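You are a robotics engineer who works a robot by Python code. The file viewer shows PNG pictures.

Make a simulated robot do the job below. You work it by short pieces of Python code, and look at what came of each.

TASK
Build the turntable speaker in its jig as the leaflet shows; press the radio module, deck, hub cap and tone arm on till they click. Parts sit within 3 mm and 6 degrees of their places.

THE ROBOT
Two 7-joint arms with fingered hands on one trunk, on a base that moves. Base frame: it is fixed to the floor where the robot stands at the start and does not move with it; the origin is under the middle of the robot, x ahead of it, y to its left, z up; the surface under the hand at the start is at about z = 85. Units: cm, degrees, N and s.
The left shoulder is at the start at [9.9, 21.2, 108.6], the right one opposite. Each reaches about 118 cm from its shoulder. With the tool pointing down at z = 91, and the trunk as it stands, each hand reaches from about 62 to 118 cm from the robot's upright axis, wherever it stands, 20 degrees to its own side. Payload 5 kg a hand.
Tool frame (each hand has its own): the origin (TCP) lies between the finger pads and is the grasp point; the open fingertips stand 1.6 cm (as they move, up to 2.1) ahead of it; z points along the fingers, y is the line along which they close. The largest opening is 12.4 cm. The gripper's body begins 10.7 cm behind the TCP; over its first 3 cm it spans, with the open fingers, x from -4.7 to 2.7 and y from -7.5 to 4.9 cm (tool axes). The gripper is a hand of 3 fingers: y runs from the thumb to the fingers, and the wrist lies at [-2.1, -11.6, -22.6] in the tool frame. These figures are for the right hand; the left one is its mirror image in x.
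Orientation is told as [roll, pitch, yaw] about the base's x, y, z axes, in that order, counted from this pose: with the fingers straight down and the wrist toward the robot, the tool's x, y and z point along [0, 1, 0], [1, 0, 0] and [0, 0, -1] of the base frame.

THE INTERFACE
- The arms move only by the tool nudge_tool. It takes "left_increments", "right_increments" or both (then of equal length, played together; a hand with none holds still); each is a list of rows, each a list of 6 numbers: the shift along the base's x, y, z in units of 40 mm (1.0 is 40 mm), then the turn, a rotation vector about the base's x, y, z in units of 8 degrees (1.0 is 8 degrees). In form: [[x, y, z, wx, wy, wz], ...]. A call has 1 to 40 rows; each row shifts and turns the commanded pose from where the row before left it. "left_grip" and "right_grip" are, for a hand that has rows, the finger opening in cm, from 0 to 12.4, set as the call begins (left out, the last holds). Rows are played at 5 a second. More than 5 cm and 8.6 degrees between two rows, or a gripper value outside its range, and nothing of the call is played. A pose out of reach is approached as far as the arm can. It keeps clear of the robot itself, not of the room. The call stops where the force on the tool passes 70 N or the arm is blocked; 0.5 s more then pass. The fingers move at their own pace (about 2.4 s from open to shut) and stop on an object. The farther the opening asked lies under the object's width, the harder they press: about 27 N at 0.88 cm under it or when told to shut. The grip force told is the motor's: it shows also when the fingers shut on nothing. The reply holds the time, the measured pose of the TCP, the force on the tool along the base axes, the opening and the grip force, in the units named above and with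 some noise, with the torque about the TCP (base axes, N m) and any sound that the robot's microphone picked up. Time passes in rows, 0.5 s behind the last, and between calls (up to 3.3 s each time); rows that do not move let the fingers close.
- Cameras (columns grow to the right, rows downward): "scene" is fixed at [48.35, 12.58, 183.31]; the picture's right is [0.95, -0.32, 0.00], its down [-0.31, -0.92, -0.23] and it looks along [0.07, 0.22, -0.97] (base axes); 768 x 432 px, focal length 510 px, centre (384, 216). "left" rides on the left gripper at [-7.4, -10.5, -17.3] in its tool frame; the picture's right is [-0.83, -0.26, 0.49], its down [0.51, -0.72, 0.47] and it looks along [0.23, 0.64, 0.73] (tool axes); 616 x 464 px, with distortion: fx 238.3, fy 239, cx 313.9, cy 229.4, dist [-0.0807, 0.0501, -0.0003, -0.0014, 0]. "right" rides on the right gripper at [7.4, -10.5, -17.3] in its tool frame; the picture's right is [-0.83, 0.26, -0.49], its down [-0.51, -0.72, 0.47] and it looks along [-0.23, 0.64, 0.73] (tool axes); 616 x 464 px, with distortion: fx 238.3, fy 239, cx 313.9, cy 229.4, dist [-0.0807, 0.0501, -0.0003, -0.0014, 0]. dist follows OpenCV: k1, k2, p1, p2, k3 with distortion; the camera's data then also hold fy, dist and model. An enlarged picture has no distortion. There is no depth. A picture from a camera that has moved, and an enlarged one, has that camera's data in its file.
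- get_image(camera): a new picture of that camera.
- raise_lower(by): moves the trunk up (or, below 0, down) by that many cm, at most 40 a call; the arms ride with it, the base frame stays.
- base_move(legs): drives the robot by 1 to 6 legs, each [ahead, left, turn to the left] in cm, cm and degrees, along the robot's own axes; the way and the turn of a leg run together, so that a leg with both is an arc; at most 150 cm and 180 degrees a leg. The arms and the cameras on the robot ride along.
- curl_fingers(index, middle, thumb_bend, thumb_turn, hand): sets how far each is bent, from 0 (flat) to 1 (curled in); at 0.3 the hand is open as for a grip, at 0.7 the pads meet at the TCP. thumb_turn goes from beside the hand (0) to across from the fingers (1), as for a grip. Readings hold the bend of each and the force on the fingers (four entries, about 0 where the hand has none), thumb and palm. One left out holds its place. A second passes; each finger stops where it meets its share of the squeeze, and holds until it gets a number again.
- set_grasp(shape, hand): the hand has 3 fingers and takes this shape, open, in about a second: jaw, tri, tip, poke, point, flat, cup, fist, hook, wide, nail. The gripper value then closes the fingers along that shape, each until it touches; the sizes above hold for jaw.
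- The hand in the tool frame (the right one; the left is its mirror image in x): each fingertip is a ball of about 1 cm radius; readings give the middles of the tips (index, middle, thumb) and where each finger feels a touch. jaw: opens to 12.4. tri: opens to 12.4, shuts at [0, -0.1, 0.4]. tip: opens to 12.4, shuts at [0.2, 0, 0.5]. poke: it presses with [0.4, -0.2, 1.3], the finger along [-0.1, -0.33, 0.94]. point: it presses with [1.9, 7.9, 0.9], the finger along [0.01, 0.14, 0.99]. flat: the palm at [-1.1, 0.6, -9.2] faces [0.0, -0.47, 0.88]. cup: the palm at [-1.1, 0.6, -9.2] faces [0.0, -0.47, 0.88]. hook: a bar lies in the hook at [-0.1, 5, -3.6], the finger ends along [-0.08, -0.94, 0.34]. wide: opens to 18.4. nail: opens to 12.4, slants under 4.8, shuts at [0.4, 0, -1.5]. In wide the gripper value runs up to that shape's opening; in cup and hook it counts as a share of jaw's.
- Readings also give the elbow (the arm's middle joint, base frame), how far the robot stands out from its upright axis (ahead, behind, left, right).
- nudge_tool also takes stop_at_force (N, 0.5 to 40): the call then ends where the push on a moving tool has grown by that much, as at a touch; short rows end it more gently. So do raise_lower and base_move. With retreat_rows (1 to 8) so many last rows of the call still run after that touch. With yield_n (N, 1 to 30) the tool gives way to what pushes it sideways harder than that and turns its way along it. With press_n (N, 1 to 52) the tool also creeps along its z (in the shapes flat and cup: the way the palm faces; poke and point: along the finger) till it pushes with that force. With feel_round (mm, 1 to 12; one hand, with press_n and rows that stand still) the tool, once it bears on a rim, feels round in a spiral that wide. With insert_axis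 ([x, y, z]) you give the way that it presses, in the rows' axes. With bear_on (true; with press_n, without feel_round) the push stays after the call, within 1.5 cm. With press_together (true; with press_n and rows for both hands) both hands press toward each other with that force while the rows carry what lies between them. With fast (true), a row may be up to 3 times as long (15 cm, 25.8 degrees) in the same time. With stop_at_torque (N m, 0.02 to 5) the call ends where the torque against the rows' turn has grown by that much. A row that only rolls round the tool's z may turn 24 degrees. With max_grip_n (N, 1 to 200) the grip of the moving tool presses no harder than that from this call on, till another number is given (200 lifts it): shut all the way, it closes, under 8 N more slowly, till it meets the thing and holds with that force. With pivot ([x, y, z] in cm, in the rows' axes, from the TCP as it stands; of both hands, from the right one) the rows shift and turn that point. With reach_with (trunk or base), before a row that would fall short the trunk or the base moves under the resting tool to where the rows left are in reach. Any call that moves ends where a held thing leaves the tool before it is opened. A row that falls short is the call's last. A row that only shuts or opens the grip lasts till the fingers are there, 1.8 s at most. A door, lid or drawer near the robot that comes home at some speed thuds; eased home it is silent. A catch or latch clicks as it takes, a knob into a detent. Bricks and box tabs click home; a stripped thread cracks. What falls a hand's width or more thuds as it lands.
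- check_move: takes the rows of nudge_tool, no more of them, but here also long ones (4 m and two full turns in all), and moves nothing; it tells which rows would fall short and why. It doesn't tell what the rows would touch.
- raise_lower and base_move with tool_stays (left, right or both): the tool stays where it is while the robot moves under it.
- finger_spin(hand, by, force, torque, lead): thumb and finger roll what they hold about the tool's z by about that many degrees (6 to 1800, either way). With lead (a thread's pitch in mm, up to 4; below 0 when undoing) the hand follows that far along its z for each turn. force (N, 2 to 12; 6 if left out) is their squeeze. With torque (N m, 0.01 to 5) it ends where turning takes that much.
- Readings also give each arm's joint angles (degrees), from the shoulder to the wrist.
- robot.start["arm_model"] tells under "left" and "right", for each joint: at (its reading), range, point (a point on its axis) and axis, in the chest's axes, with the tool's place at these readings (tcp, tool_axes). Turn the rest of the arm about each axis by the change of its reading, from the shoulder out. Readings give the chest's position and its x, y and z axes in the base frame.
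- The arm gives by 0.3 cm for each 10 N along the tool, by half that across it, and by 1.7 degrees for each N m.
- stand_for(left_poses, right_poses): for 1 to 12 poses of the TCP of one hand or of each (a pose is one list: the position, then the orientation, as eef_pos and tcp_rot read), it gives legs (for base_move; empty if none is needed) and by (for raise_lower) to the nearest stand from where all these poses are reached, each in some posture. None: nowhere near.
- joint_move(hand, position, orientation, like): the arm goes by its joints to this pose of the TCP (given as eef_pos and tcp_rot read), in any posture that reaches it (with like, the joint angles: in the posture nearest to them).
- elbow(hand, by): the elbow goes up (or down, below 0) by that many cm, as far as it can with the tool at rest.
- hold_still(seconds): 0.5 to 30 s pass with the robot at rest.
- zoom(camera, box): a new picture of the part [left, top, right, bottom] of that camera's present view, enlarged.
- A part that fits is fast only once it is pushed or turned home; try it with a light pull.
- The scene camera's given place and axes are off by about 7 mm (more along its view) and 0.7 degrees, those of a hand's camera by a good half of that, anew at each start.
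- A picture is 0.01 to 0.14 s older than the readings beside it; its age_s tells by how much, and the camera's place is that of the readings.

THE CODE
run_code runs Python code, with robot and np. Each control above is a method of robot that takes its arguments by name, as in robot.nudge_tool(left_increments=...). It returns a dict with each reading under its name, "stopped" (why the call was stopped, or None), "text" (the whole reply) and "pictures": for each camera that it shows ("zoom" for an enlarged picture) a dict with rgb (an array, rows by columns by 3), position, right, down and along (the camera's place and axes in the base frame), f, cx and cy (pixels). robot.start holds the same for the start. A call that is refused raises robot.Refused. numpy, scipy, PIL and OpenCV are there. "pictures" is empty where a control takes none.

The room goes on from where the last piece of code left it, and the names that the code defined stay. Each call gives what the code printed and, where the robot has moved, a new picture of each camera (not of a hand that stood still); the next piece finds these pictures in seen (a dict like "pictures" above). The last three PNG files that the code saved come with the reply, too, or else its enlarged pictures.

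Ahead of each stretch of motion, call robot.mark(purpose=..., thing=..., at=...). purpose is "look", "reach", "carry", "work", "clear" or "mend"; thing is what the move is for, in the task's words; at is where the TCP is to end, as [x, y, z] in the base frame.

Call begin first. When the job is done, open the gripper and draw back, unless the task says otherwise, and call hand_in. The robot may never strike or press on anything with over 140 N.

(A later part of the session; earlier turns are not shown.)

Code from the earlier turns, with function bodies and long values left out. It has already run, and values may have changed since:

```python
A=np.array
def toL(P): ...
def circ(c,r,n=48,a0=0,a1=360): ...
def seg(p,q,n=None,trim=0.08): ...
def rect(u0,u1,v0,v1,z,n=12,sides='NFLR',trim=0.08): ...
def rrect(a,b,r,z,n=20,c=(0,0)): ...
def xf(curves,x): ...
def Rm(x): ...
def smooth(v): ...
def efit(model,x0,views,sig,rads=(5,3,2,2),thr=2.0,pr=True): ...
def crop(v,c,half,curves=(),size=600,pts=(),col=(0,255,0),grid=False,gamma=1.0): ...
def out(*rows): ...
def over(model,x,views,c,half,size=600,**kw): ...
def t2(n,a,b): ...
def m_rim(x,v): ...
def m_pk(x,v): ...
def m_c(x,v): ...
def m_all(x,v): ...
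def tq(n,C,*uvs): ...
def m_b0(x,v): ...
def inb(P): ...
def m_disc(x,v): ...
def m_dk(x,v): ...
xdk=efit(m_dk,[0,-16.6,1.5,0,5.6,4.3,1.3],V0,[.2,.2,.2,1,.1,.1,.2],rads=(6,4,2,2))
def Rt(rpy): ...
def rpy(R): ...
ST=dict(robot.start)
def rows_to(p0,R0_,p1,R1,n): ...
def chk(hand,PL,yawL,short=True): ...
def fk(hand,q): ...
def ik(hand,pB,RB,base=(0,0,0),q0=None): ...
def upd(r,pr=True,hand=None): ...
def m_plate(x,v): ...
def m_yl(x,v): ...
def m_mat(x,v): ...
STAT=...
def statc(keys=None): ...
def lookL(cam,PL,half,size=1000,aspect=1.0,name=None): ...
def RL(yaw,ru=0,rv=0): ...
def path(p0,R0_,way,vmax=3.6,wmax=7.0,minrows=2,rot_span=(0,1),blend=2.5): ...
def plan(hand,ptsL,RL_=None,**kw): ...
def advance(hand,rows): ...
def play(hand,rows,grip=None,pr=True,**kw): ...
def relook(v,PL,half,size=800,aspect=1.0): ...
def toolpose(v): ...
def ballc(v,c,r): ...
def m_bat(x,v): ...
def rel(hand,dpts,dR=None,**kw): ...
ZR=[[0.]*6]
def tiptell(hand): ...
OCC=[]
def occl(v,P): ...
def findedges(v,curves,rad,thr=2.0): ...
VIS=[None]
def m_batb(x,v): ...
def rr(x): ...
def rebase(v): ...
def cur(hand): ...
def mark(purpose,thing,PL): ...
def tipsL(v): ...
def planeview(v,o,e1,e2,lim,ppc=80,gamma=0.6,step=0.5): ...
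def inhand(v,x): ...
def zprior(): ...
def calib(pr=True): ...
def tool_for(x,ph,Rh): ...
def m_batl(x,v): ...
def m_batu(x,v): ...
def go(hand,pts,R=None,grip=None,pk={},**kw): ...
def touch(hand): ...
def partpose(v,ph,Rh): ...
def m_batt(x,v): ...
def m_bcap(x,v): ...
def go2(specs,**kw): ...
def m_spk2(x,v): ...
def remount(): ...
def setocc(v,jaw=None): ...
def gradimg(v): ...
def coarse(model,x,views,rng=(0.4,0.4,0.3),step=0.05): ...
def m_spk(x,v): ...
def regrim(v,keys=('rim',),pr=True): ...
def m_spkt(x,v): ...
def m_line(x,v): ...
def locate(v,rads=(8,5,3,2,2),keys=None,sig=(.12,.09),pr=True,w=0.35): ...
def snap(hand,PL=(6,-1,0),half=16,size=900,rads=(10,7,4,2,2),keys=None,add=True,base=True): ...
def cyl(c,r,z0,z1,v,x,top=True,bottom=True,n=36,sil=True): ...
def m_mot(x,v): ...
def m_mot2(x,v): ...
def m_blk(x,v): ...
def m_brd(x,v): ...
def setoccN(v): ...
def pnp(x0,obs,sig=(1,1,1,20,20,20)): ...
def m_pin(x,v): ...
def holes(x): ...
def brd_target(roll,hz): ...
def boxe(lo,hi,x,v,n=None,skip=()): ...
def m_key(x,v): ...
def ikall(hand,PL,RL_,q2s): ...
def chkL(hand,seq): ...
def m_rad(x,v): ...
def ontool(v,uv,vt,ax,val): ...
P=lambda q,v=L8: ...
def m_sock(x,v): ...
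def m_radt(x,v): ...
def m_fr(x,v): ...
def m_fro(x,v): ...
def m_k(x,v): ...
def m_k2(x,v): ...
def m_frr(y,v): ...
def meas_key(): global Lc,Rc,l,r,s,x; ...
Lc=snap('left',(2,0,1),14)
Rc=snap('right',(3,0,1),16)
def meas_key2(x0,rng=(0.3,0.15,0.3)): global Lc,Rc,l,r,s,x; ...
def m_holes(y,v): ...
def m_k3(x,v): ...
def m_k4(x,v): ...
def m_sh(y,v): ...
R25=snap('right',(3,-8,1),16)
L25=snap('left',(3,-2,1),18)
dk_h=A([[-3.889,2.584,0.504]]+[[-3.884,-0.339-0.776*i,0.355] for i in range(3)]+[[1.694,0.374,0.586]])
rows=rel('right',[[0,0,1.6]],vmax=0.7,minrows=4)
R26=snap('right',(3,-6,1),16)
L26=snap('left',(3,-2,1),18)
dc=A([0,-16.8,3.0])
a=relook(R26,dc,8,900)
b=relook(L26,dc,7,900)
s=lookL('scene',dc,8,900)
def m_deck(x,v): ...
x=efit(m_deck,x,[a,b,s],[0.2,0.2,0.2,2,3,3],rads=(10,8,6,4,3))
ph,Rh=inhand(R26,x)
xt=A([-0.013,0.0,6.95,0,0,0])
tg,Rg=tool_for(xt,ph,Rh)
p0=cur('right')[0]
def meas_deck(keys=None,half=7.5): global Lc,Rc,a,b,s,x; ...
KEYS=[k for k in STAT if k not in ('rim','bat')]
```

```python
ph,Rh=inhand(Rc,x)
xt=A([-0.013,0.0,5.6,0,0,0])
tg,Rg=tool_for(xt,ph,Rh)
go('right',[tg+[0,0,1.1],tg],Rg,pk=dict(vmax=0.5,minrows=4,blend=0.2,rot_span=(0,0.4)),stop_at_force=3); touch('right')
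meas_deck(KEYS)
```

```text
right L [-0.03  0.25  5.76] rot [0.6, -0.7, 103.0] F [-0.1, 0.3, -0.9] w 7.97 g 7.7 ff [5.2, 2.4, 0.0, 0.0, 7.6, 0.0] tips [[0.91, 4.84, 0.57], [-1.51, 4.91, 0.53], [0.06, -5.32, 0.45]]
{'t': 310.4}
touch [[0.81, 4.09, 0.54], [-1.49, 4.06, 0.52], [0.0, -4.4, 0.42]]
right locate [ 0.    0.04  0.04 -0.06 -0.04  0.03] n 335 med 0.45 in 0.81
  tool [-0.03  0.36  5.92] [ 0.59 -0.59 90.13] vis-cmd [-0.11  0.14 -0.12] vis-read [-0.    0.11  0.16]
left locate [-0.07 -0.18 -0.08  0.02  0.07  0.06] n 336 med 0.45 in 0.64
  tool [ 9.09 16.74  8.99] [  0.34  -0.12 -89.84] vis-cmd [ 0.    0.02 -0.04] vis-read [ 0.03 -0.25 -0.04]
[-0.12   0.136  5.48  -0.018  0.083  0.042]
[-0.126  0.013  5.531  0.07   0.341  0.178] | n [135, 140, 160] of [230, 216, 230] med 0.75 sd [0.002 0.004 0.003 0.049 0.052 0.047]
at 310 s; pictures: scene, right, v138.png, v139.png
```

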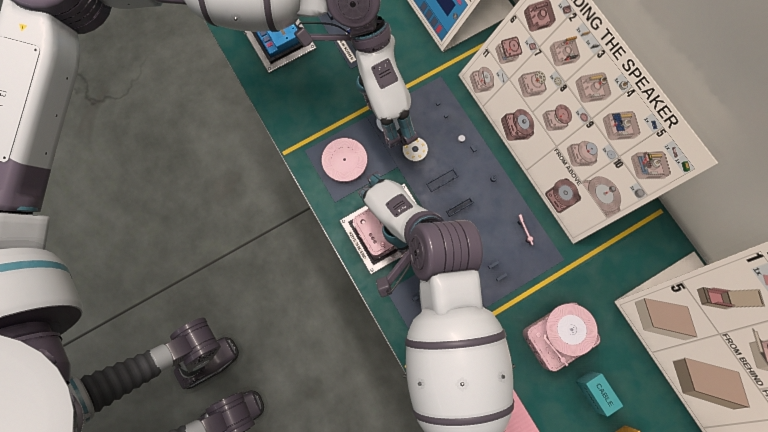

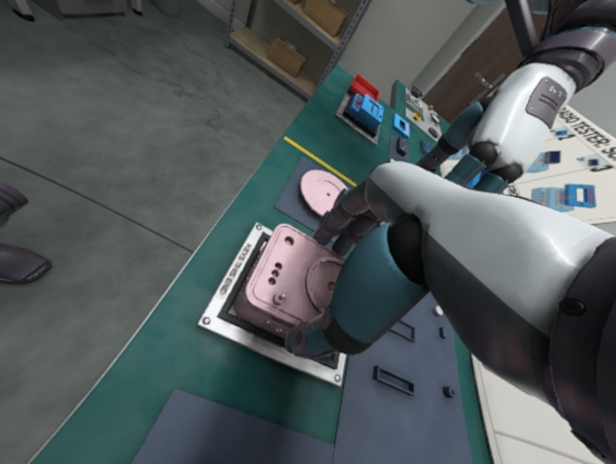

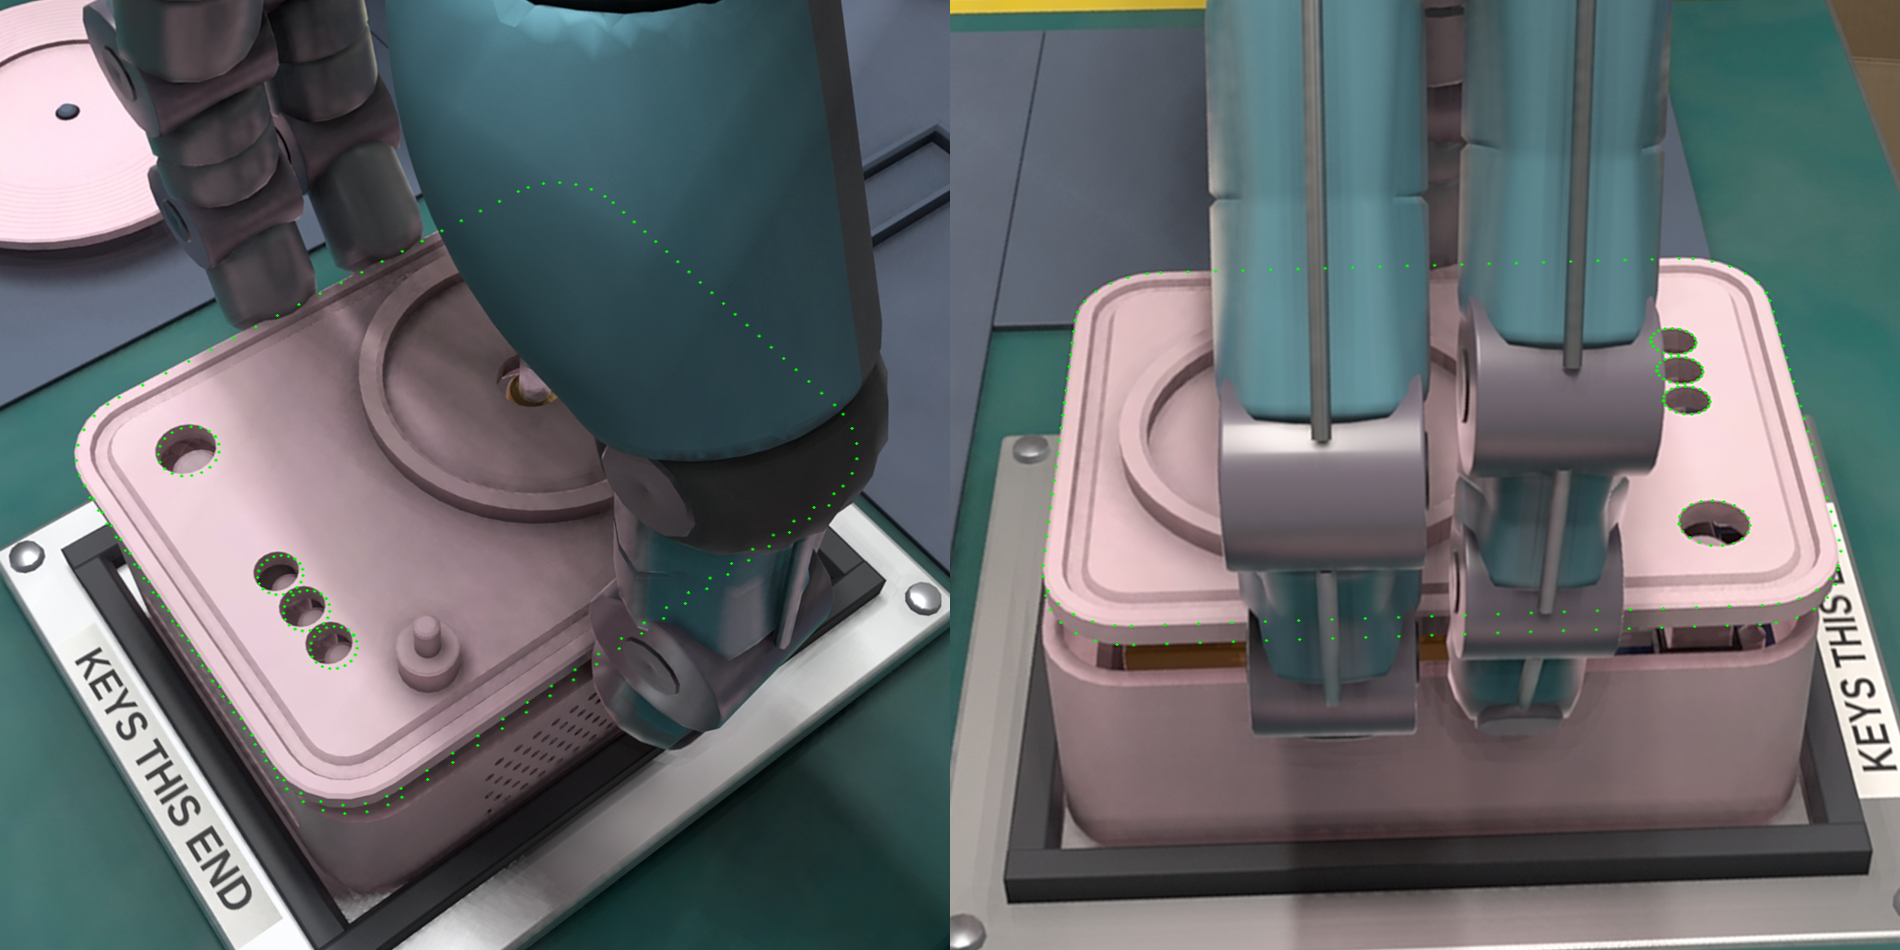

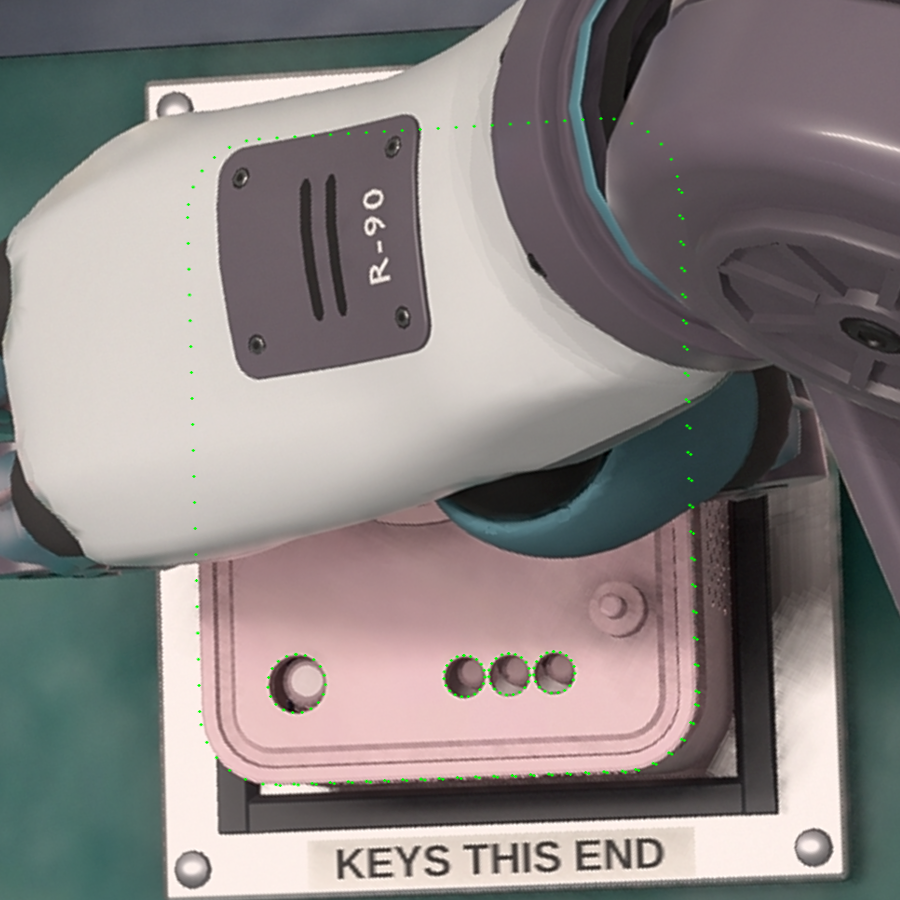

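```python
play('right',rel('right',[[0.11,-0.015,-0.03],[0.11,-0.015,-0.15]],minrows=3,blend=0.03),stop_at_force=3); touch('right')
def meas_deck2(x0,half=7.5):
    global a,b,s,x,Lc,Rc
    OCC.clear()
    Lc=snap('left',(3,-2,1),18,keys=KEYS)
    x=A(x0,float); VIS[0]=x; dc=A([-1.5,0,x[2]-0.6])
    b=relook(Lc,dc,7.5,1000); s=lookL('scene',[-3.2,0,x[2]],5.5,1000)
    Rc=snap('right',(0,0,1),16,keys=KEYS,rads=(6,4,2,2)); a=relook(Rc,dc,7,1000)
    setocc(Rc)
    x=efit(m_deck,x,[b,s],[0.2,0.2,0.2,2,1,1],rads=(14,10,8,6,4,3)); VIS[0]=x
    out([crop(a,dc,6.9,m_deck(x,a),950,gamma=0.9),crop(b,dc,7.3,m_deck(x,b),950,gamma=0.8)],[crop(s,[-3.2,0,x[2]],5.4,m_deck(x,s),1000,gamma=1.0)])
meas_deck2([-0.015,0,5.38,0,0.2,0.1])
```

```text
right L [-0.05  0.2   5.61] rot [0.7, -0.7, 103.1] F [-0.6, -0.2, -1.2] w 7.97 g 7.4 ff [5.2, 2.3, 0.0, 0.1, 7.5, 0.0] tips [[0.91, 4.84, 0.57], [-1.51, 4.91, 0.53], [0.06, -5.32, 0.45]]
{'t': 311.3}
touch [[0.92, 4.07, 0.52], [-1.55, 4.07, 0.48], [-0.05, -4.55, 0.42]]
left locate [-0.09 -0.17 -0.06  0.03  0.04  0.09] n 303 med 0.39 in 0.7
  tool [ 9.07 16.75  9.02] [  0.37  -0.11 -89.81] vis-cmd [-0.01  0.01  0.03] vis-read [ 0.02 -0.24 -0.02]
right locate [ 0.06  0.05  0.1  -0.05  0.    0.03] n 363 med 0.28 in 0.87
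  tool [0.13 0.26 5.8 ] [ 0.69 -0.71 90.12] vis-cmd [ 0.05 -0.08  0.03] vis-read [0.18 0.06 0.19]
[0.044 0.048 5.375 0.025 0.2   0.171] | n [138, 155] of [216, 230] med 0.53 sd [0.002 0.003 0.004 0.05  0.05  0.046]
at 311 s; pictures: scene, v140.png, v141.png
```

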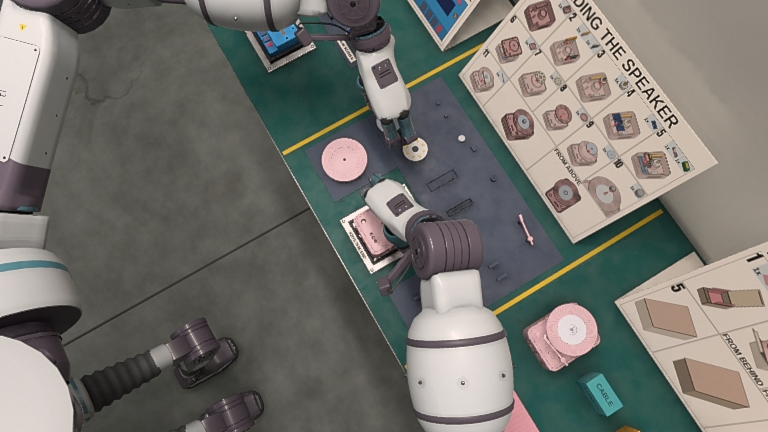

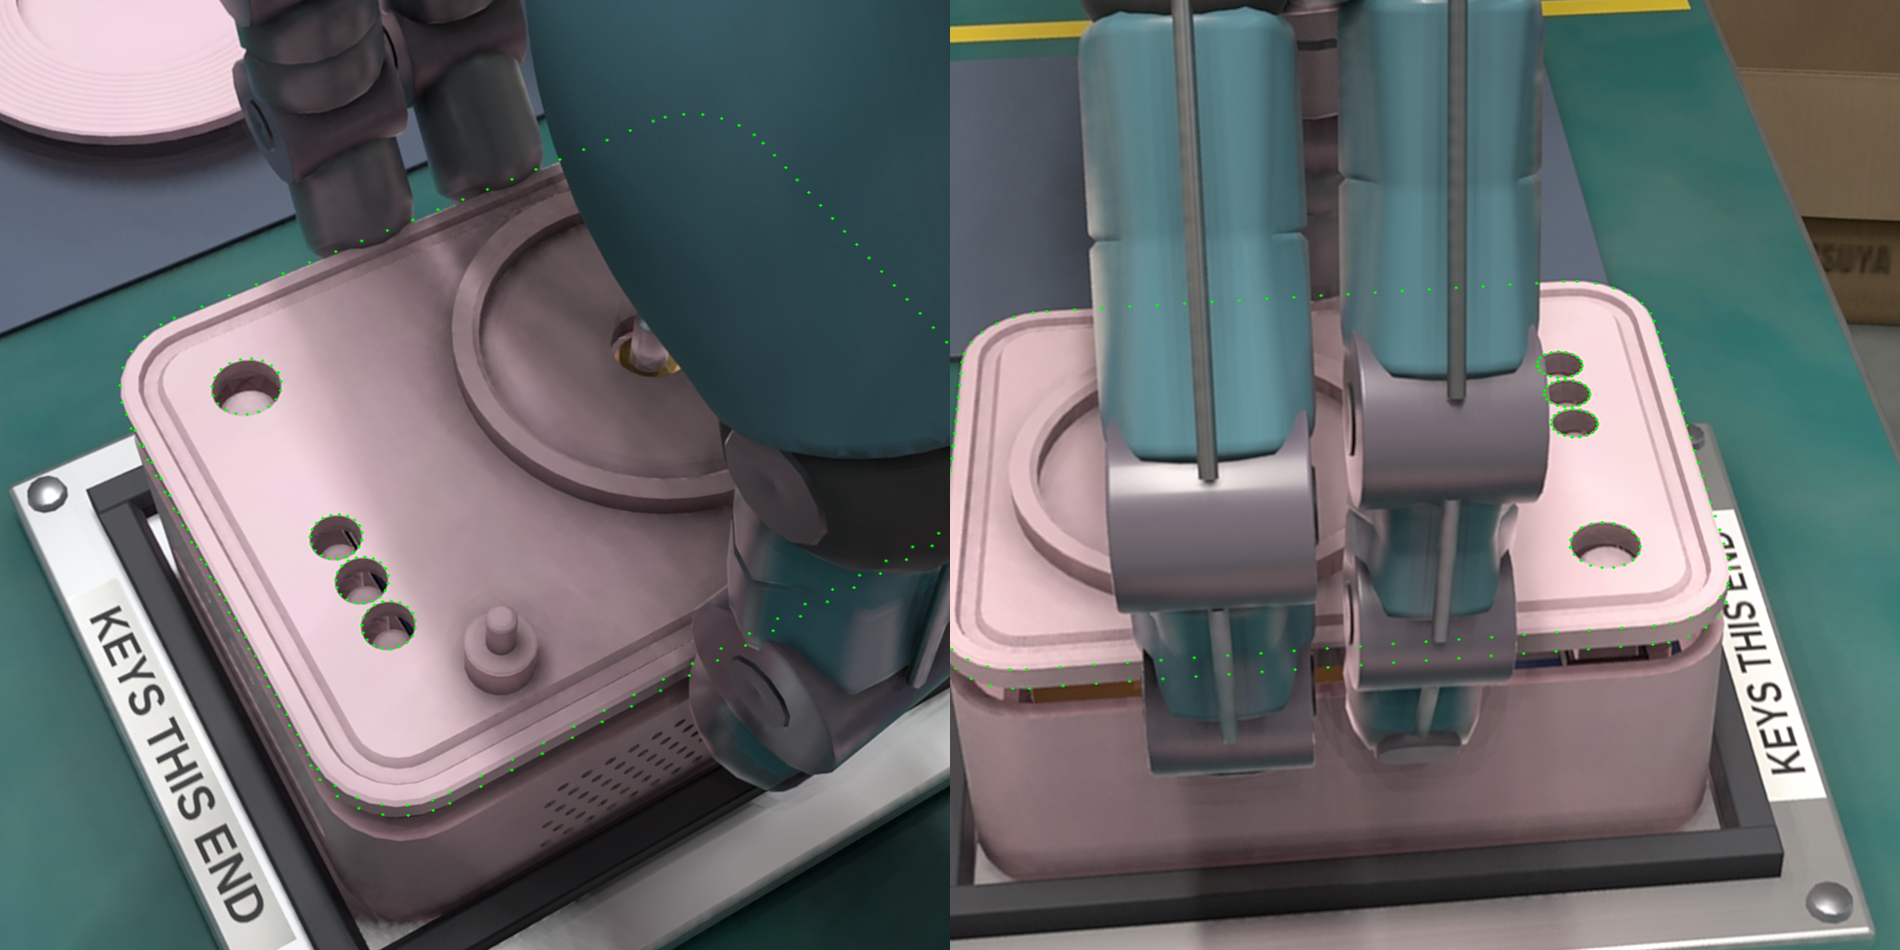

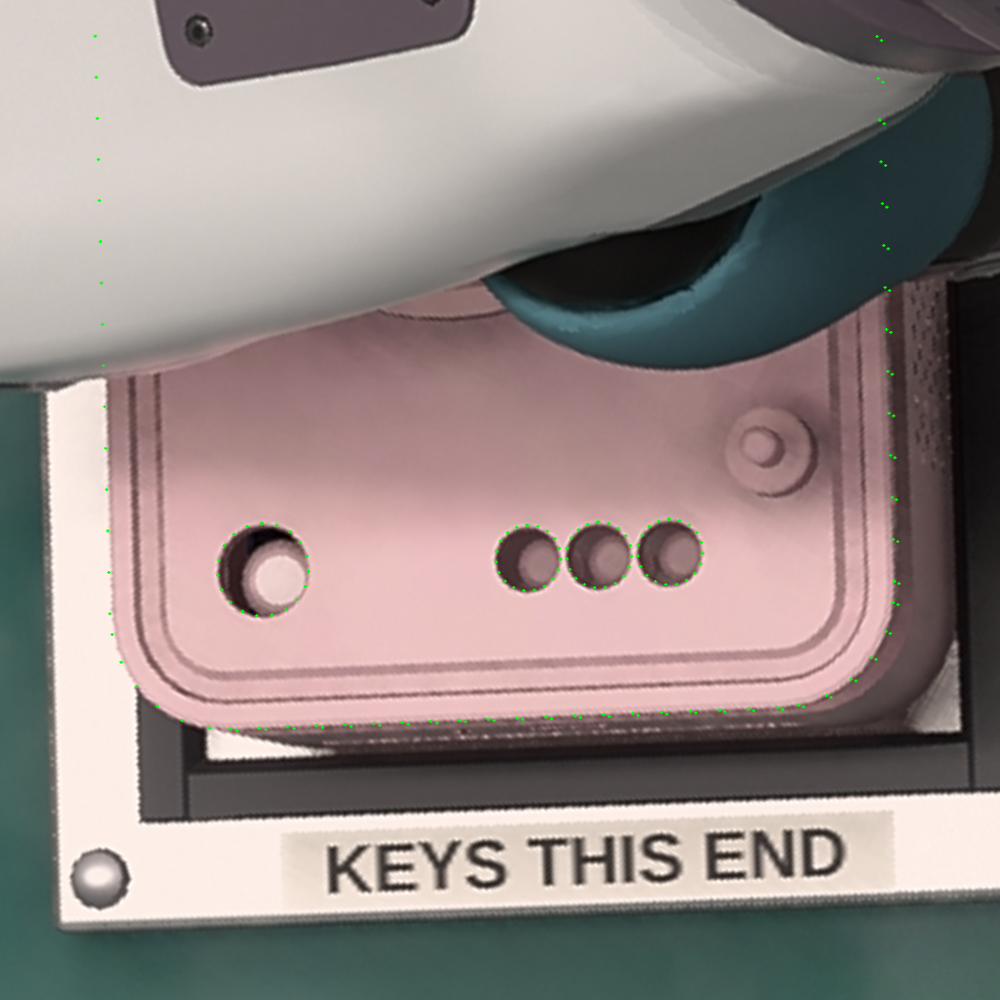

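```python
r_=play('right',rel('right',[[-0.045,-0.045,-0.05],[-0.045,-0.045,-0.72]],vmax=0.15,minrows=5,blend=0.03),stop_at_force=4); touch('right')
meas_deck2([-0.01,0,toL(ST['right_eef_pos'])[2]-0.25,0,0.1,0.1])
```

```text
right L [0.05 0.13 5.2 ] rot [0.7, -0.7, 103.1] F [0.2, 1.2, 1.1] w 7.96 g 7.9 ff [5.1, 2.3, 0.0, 0.1, 7.4, 0.0] tips [[0.91, 4.84, 0.57], [-1.51, 4.91, 0.53], [-0.03, -5.33, 0.27]]
{'stopped': "stopped in row 7 (right hand): the force on the tool changed by as much as was asked; the commanded pose now lies on the row's line, as far along as the tool got", 't': 313.4, 'stopped in row 7 (right hand)': "the force on the tool changed by as much as was asked; the commanded pose now lies on the row's line, as far along as the tool got"}
touch [[0.92, 4.06, 0.59], [-1.51, 4.11, 0.52], [-0.08, -4.51, 0.42]]
left locate [-0.09 -0.17 -0.07  0.04  0.04  0.09] n 318 med 0.37 in 0.66
  tool [ 9.07 16.75  9.03] [  0.39  -0.1  -89.81] vis-cmd [-0.    0.    0.01] vis-read [ 0.03 -0.23 -0.02]
right locate [-0.04  0.   -0.   -0.02  0.05  0.07] n 348 med 0.25 in 0.91
  tool [0.09 0.18 5.24] [ 0.72 -0.62 90.09] vis-cmd [0.04 0.05 0.05] vis-read [0.04 0.05 0.05]
[ 0.001 -0.028  4.851  0.072  0.133 -0.093] | n [150, 157] of [216, 230] med 0.54 sd [0.002 0.003 0.003 0.048 0.047 0.045]
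at 313 s; pictures: scene, right, v142.png, v143.png
```

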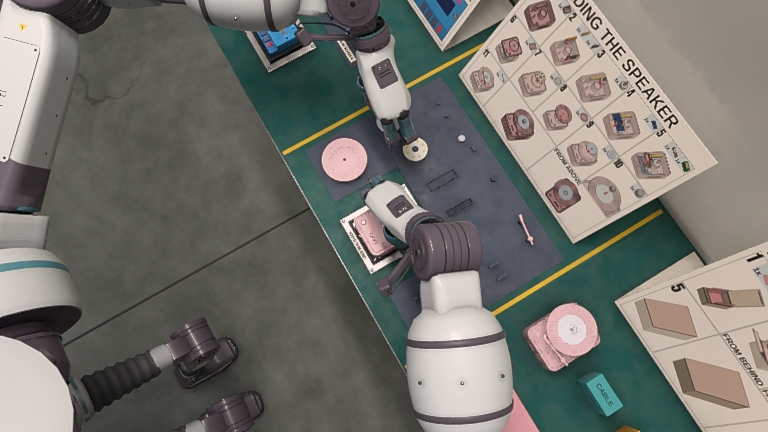

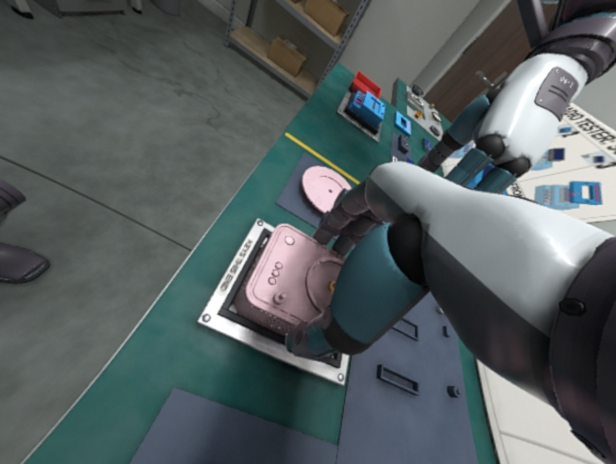

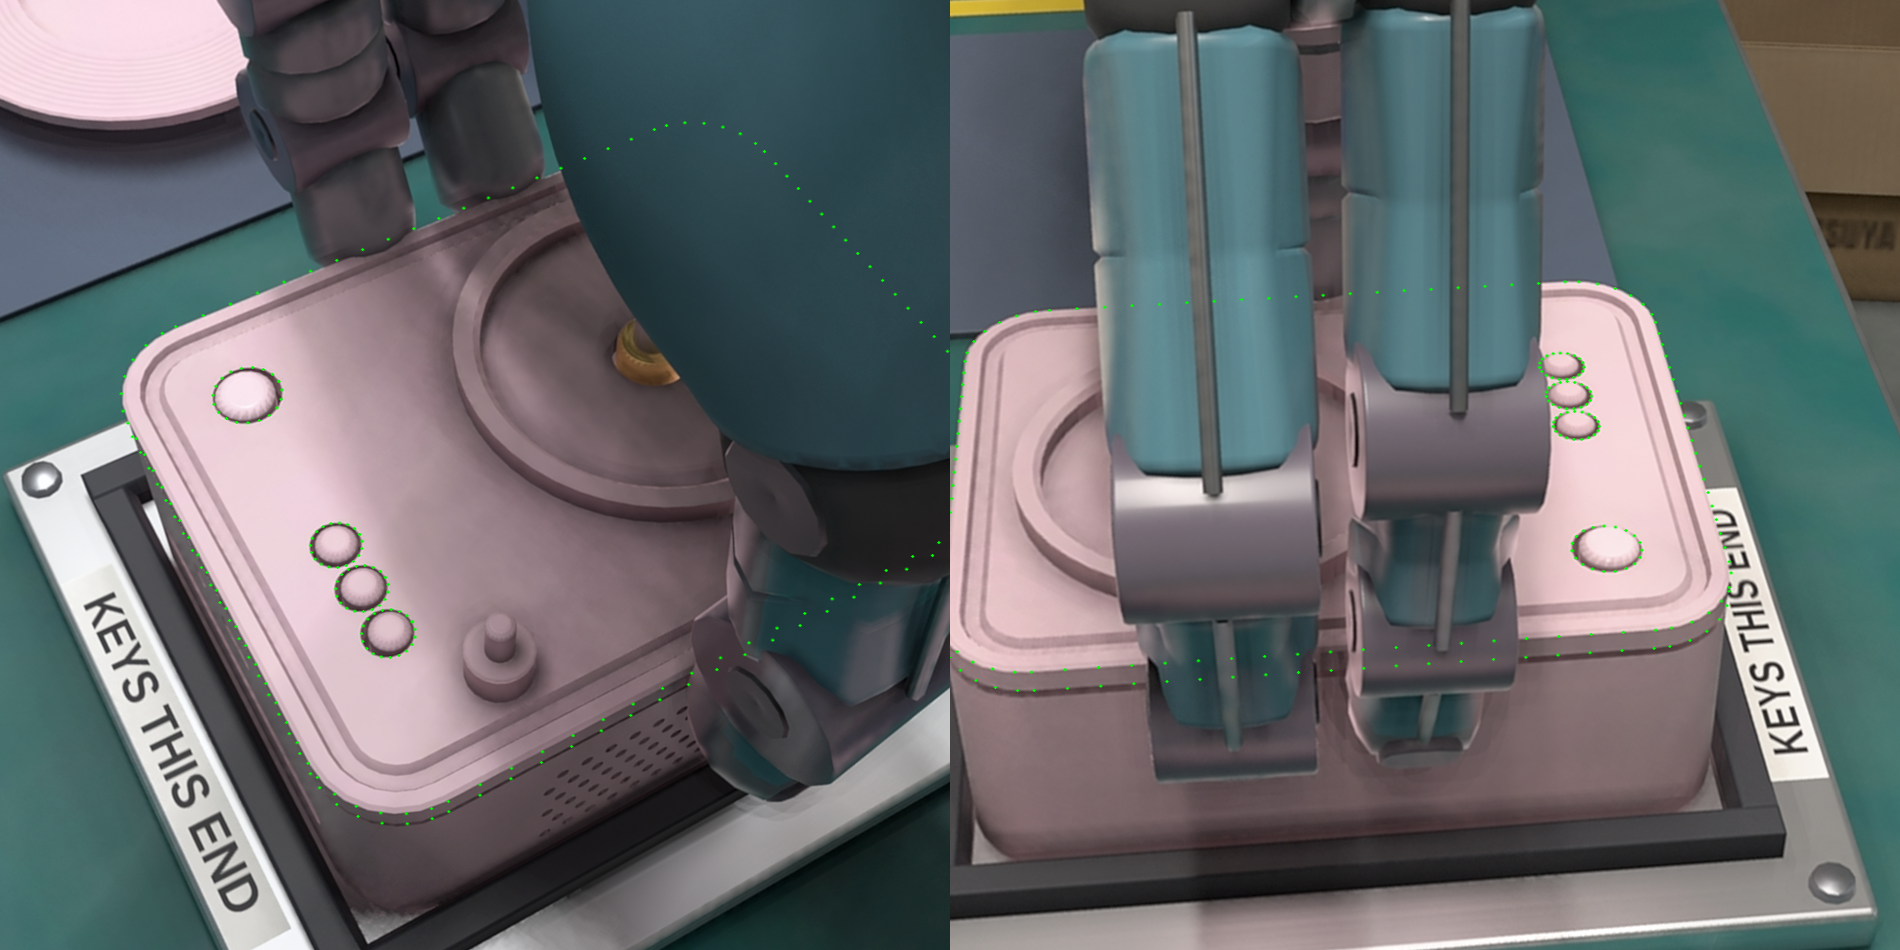

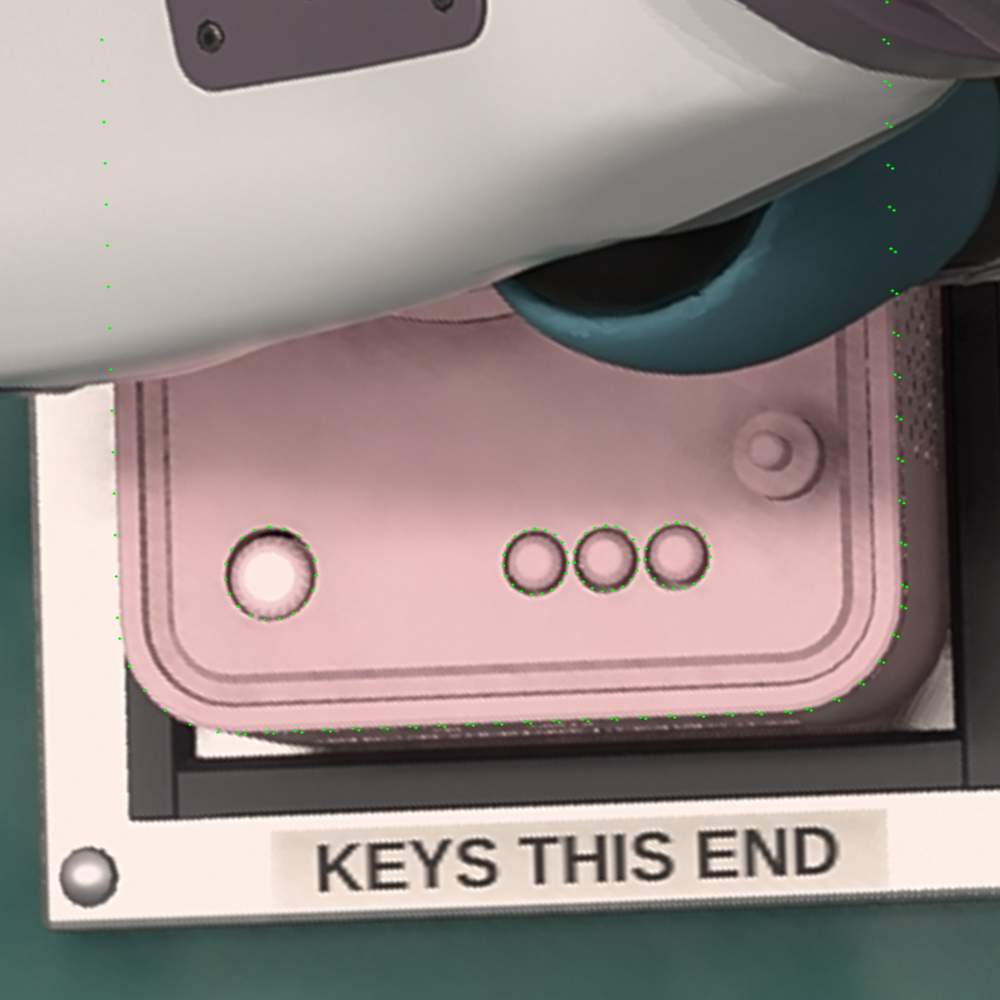

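```python
mark('work','deck',cur('right')[0]-[0,0,0.3])
r_=play('right',ZR+rel('right',[[0,0,-0.7]],vmax=0.12,minrows=6),grip=0,max_grip_n=14,stop_at_force=16); touch('right')
meas_deck2([-0.01,0,4.76,0,0.1,0.1])
```

```text
right L [0.15 0.07 5.11] rot [0.4, -0.9, 103.1] F [0.3, 0.9, 8.8] w 8.1 g 13.8 ff [8.5, 5.0, 0.1, 0.0, 13.7, 0.0] tips [[0.91, 4.68, 0.51], [-1.39, 4.81, 0.48], [-0.03, -5.33, 0.47]]
{'t': 315.4, 'heard': 'snap'}
touch [[0.91, 3.95, 0.51], [-1.44, 3.97, 0.55], [0.0, -4.54, 0.33]]
left locate [-0.08 -0.12  0.06 -0.01  0.    0.09] n 317 med 0.4 in 0.7
  tool [ 9.03 16.74  9.07] [  0.35  -0.1  -89.83] vis-cmd [-0.05 -0.01  0.04] vis-read [ 0.06 -0.11  0.05]
right locate [ 0.1  -0.01  0.12  0.02  0.03  0.02] n 350 med 0.26 in 0.91
  tool [0.1  0.2  5.07] [ 0.56 -0.69 90.06] vis-cmd [0.01 0.02 0.52] vis-read [-0.05  0.12 -0.05]
[ 0.003 -0.017  4.75   0.257  0.038 -0.005] | n [140, 153] of [216, 230] med 0.63 sd [0.002 0.004 0.004 0.051 0.054 0.053]
at 315 s; pictures: scene, v144.png, v145.png
```

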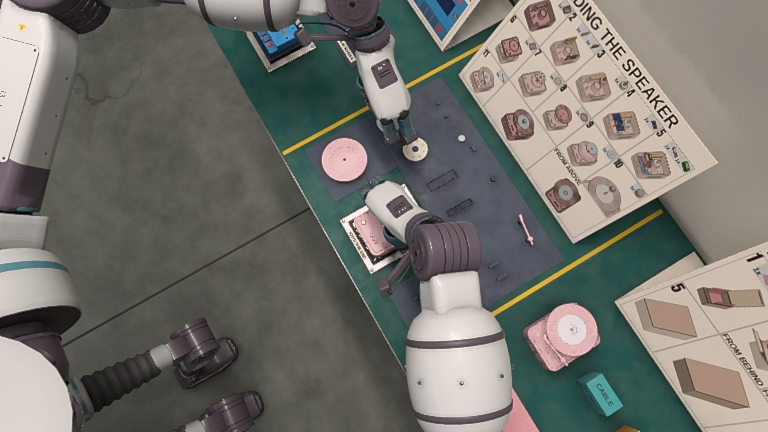

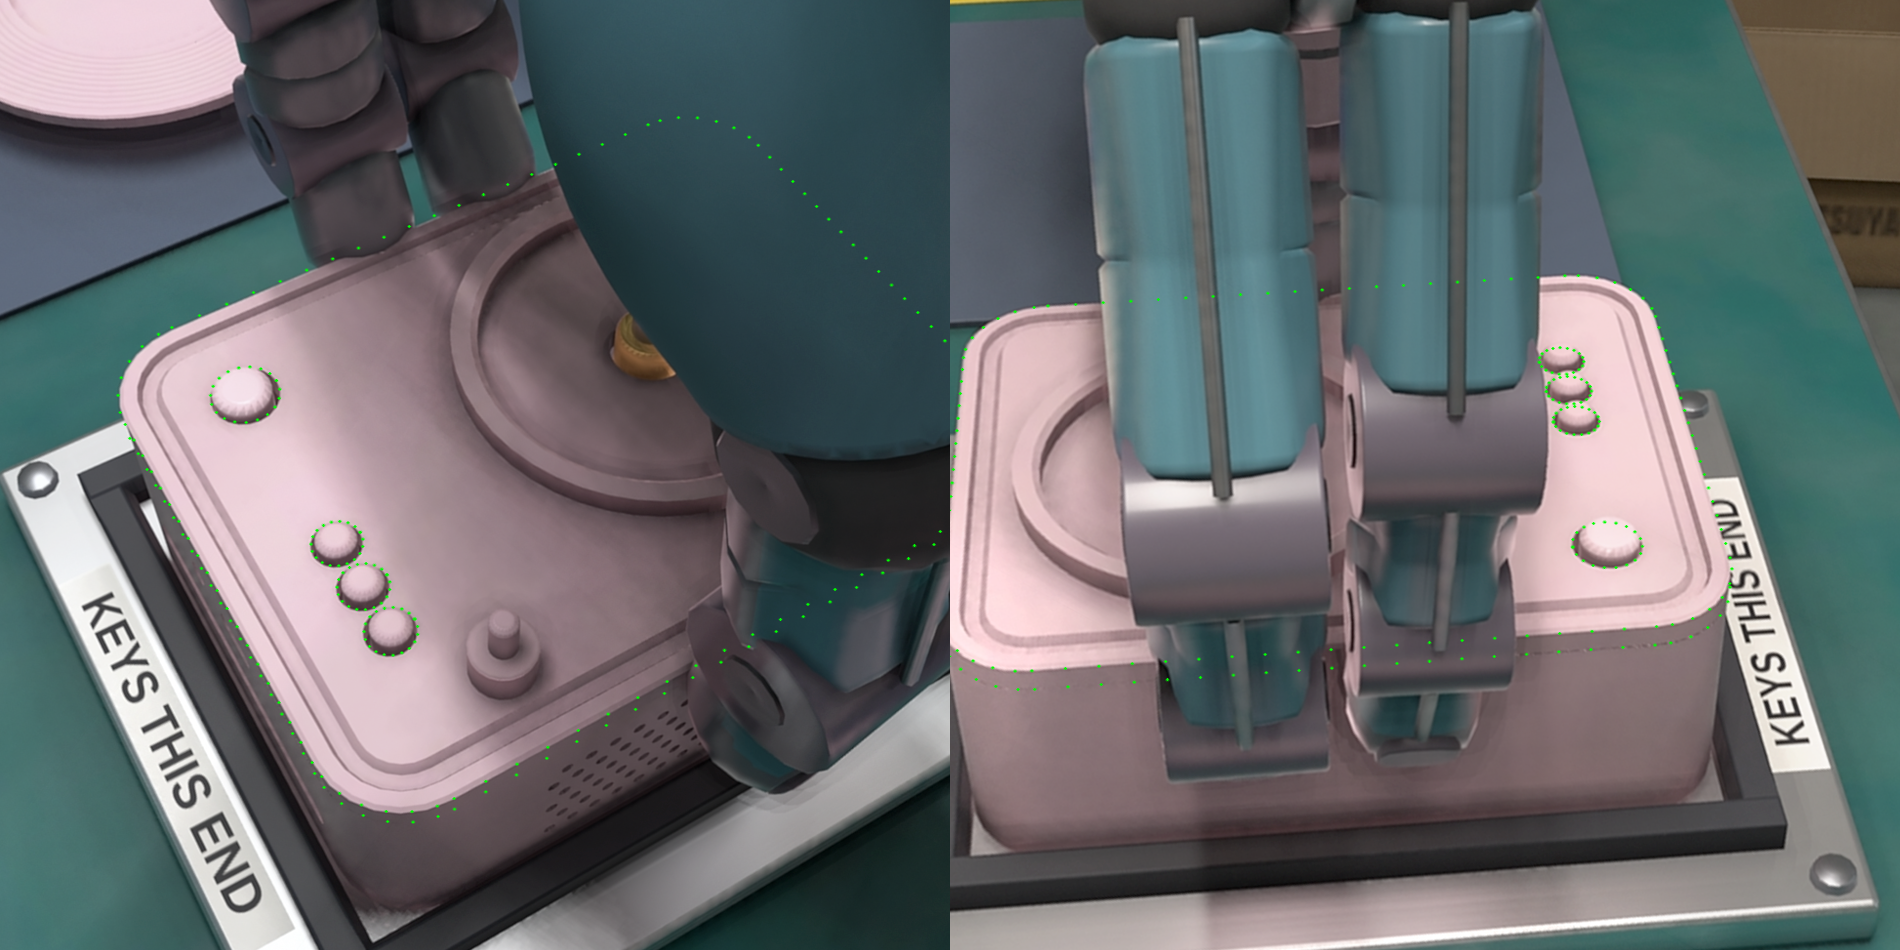

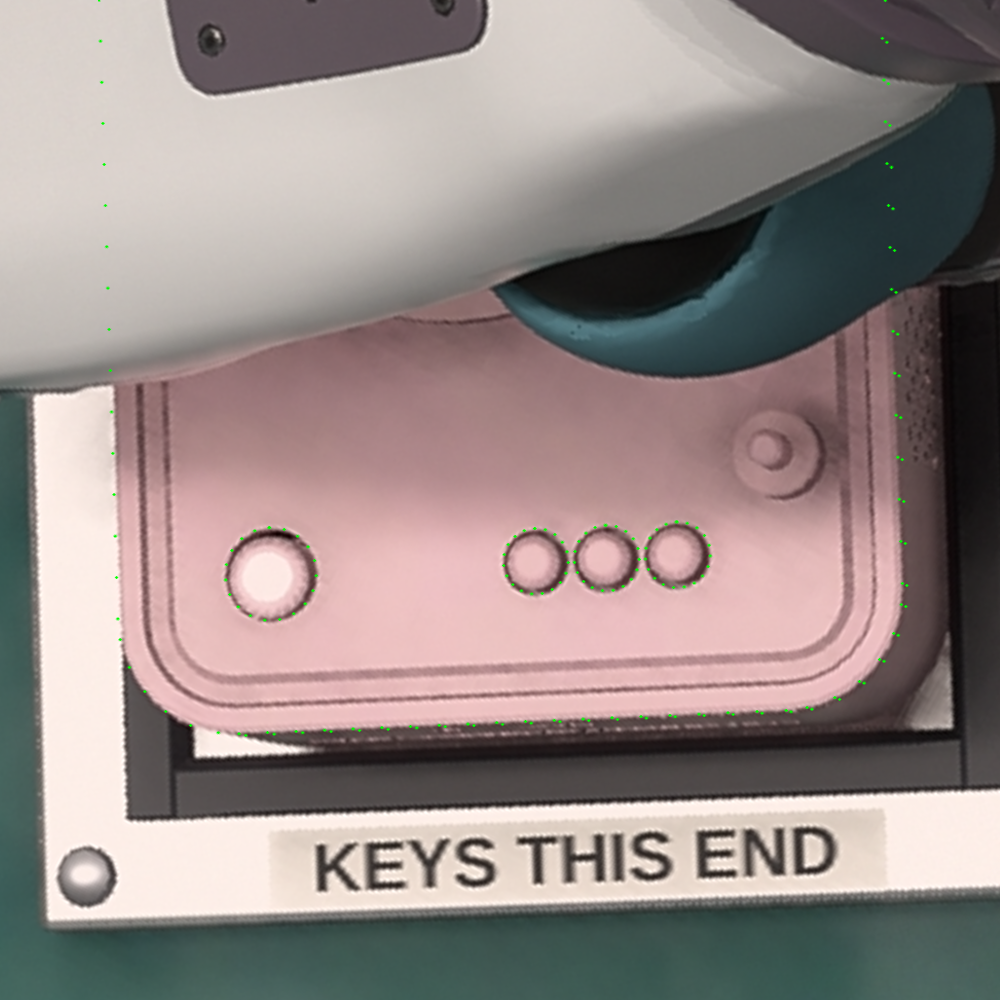

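```python
mark('work','deck',cur('right')[0]+[0,0,0.15])
r_=play('right',rel('right',[[0,0,0.68]],vmax=0.2,minrows=4)+ZR*2,max_grip_n=9); touch('right')
print(ST['right_mean force'])
meas_deck2([0,0,4.78,0,0.1,0.1])
```

```text
right L [0.11 0.01 5.12] rot [0.6, -0.4, 103.2] F [0.8, 0.3, -0.8] w 8.02 g 9.2 ff [6.1, 3.3, 0.0, 0.0, 9.1, 0.1] tips [[0.91, 4.85, 0.46], [-1.52, 4.79, 0.43], [-0.03, -5.33, 0.47]]
{'t': 316.9}
touch [[0.89, 4.14, 0.51], [-1.49, 4.11, 0.43], [-0.01, -4.48, 0.42]]
[-0.05, 0.22, -1.24]
left locate [-0.02 -0.18 -0.03  0.04 -0.01  0.06] n 306 med 0.37 in 0.7
  tool [ 9.09 16.75  9.01] [  0.33  -0.13 -89.81] vis-cmd [ 0.07  0.01 -0.06] vis-read [ 0.02 -0.21  0.05]
right locate [ 0.15 -0.05 -0.03 -0.01  0.03  0.01] n 349 med 0.23 in 0.88
  tool [0.11 0.18 5.18] [ 0.63 -0.49 90.16] vis-cmd [ 0.01 -0.02 -0.57] vis-read [0.   0.17 0.06]
[ 0.008 -0.021  4.76   0.231  0.166 -0.085] | n [132, 154] of [216, 230] med 0.77 sd [0.002 0.004 0.004 0.056 0.056 0.056]
at 317 s; pictures: scene, v146.png, v147.png
```

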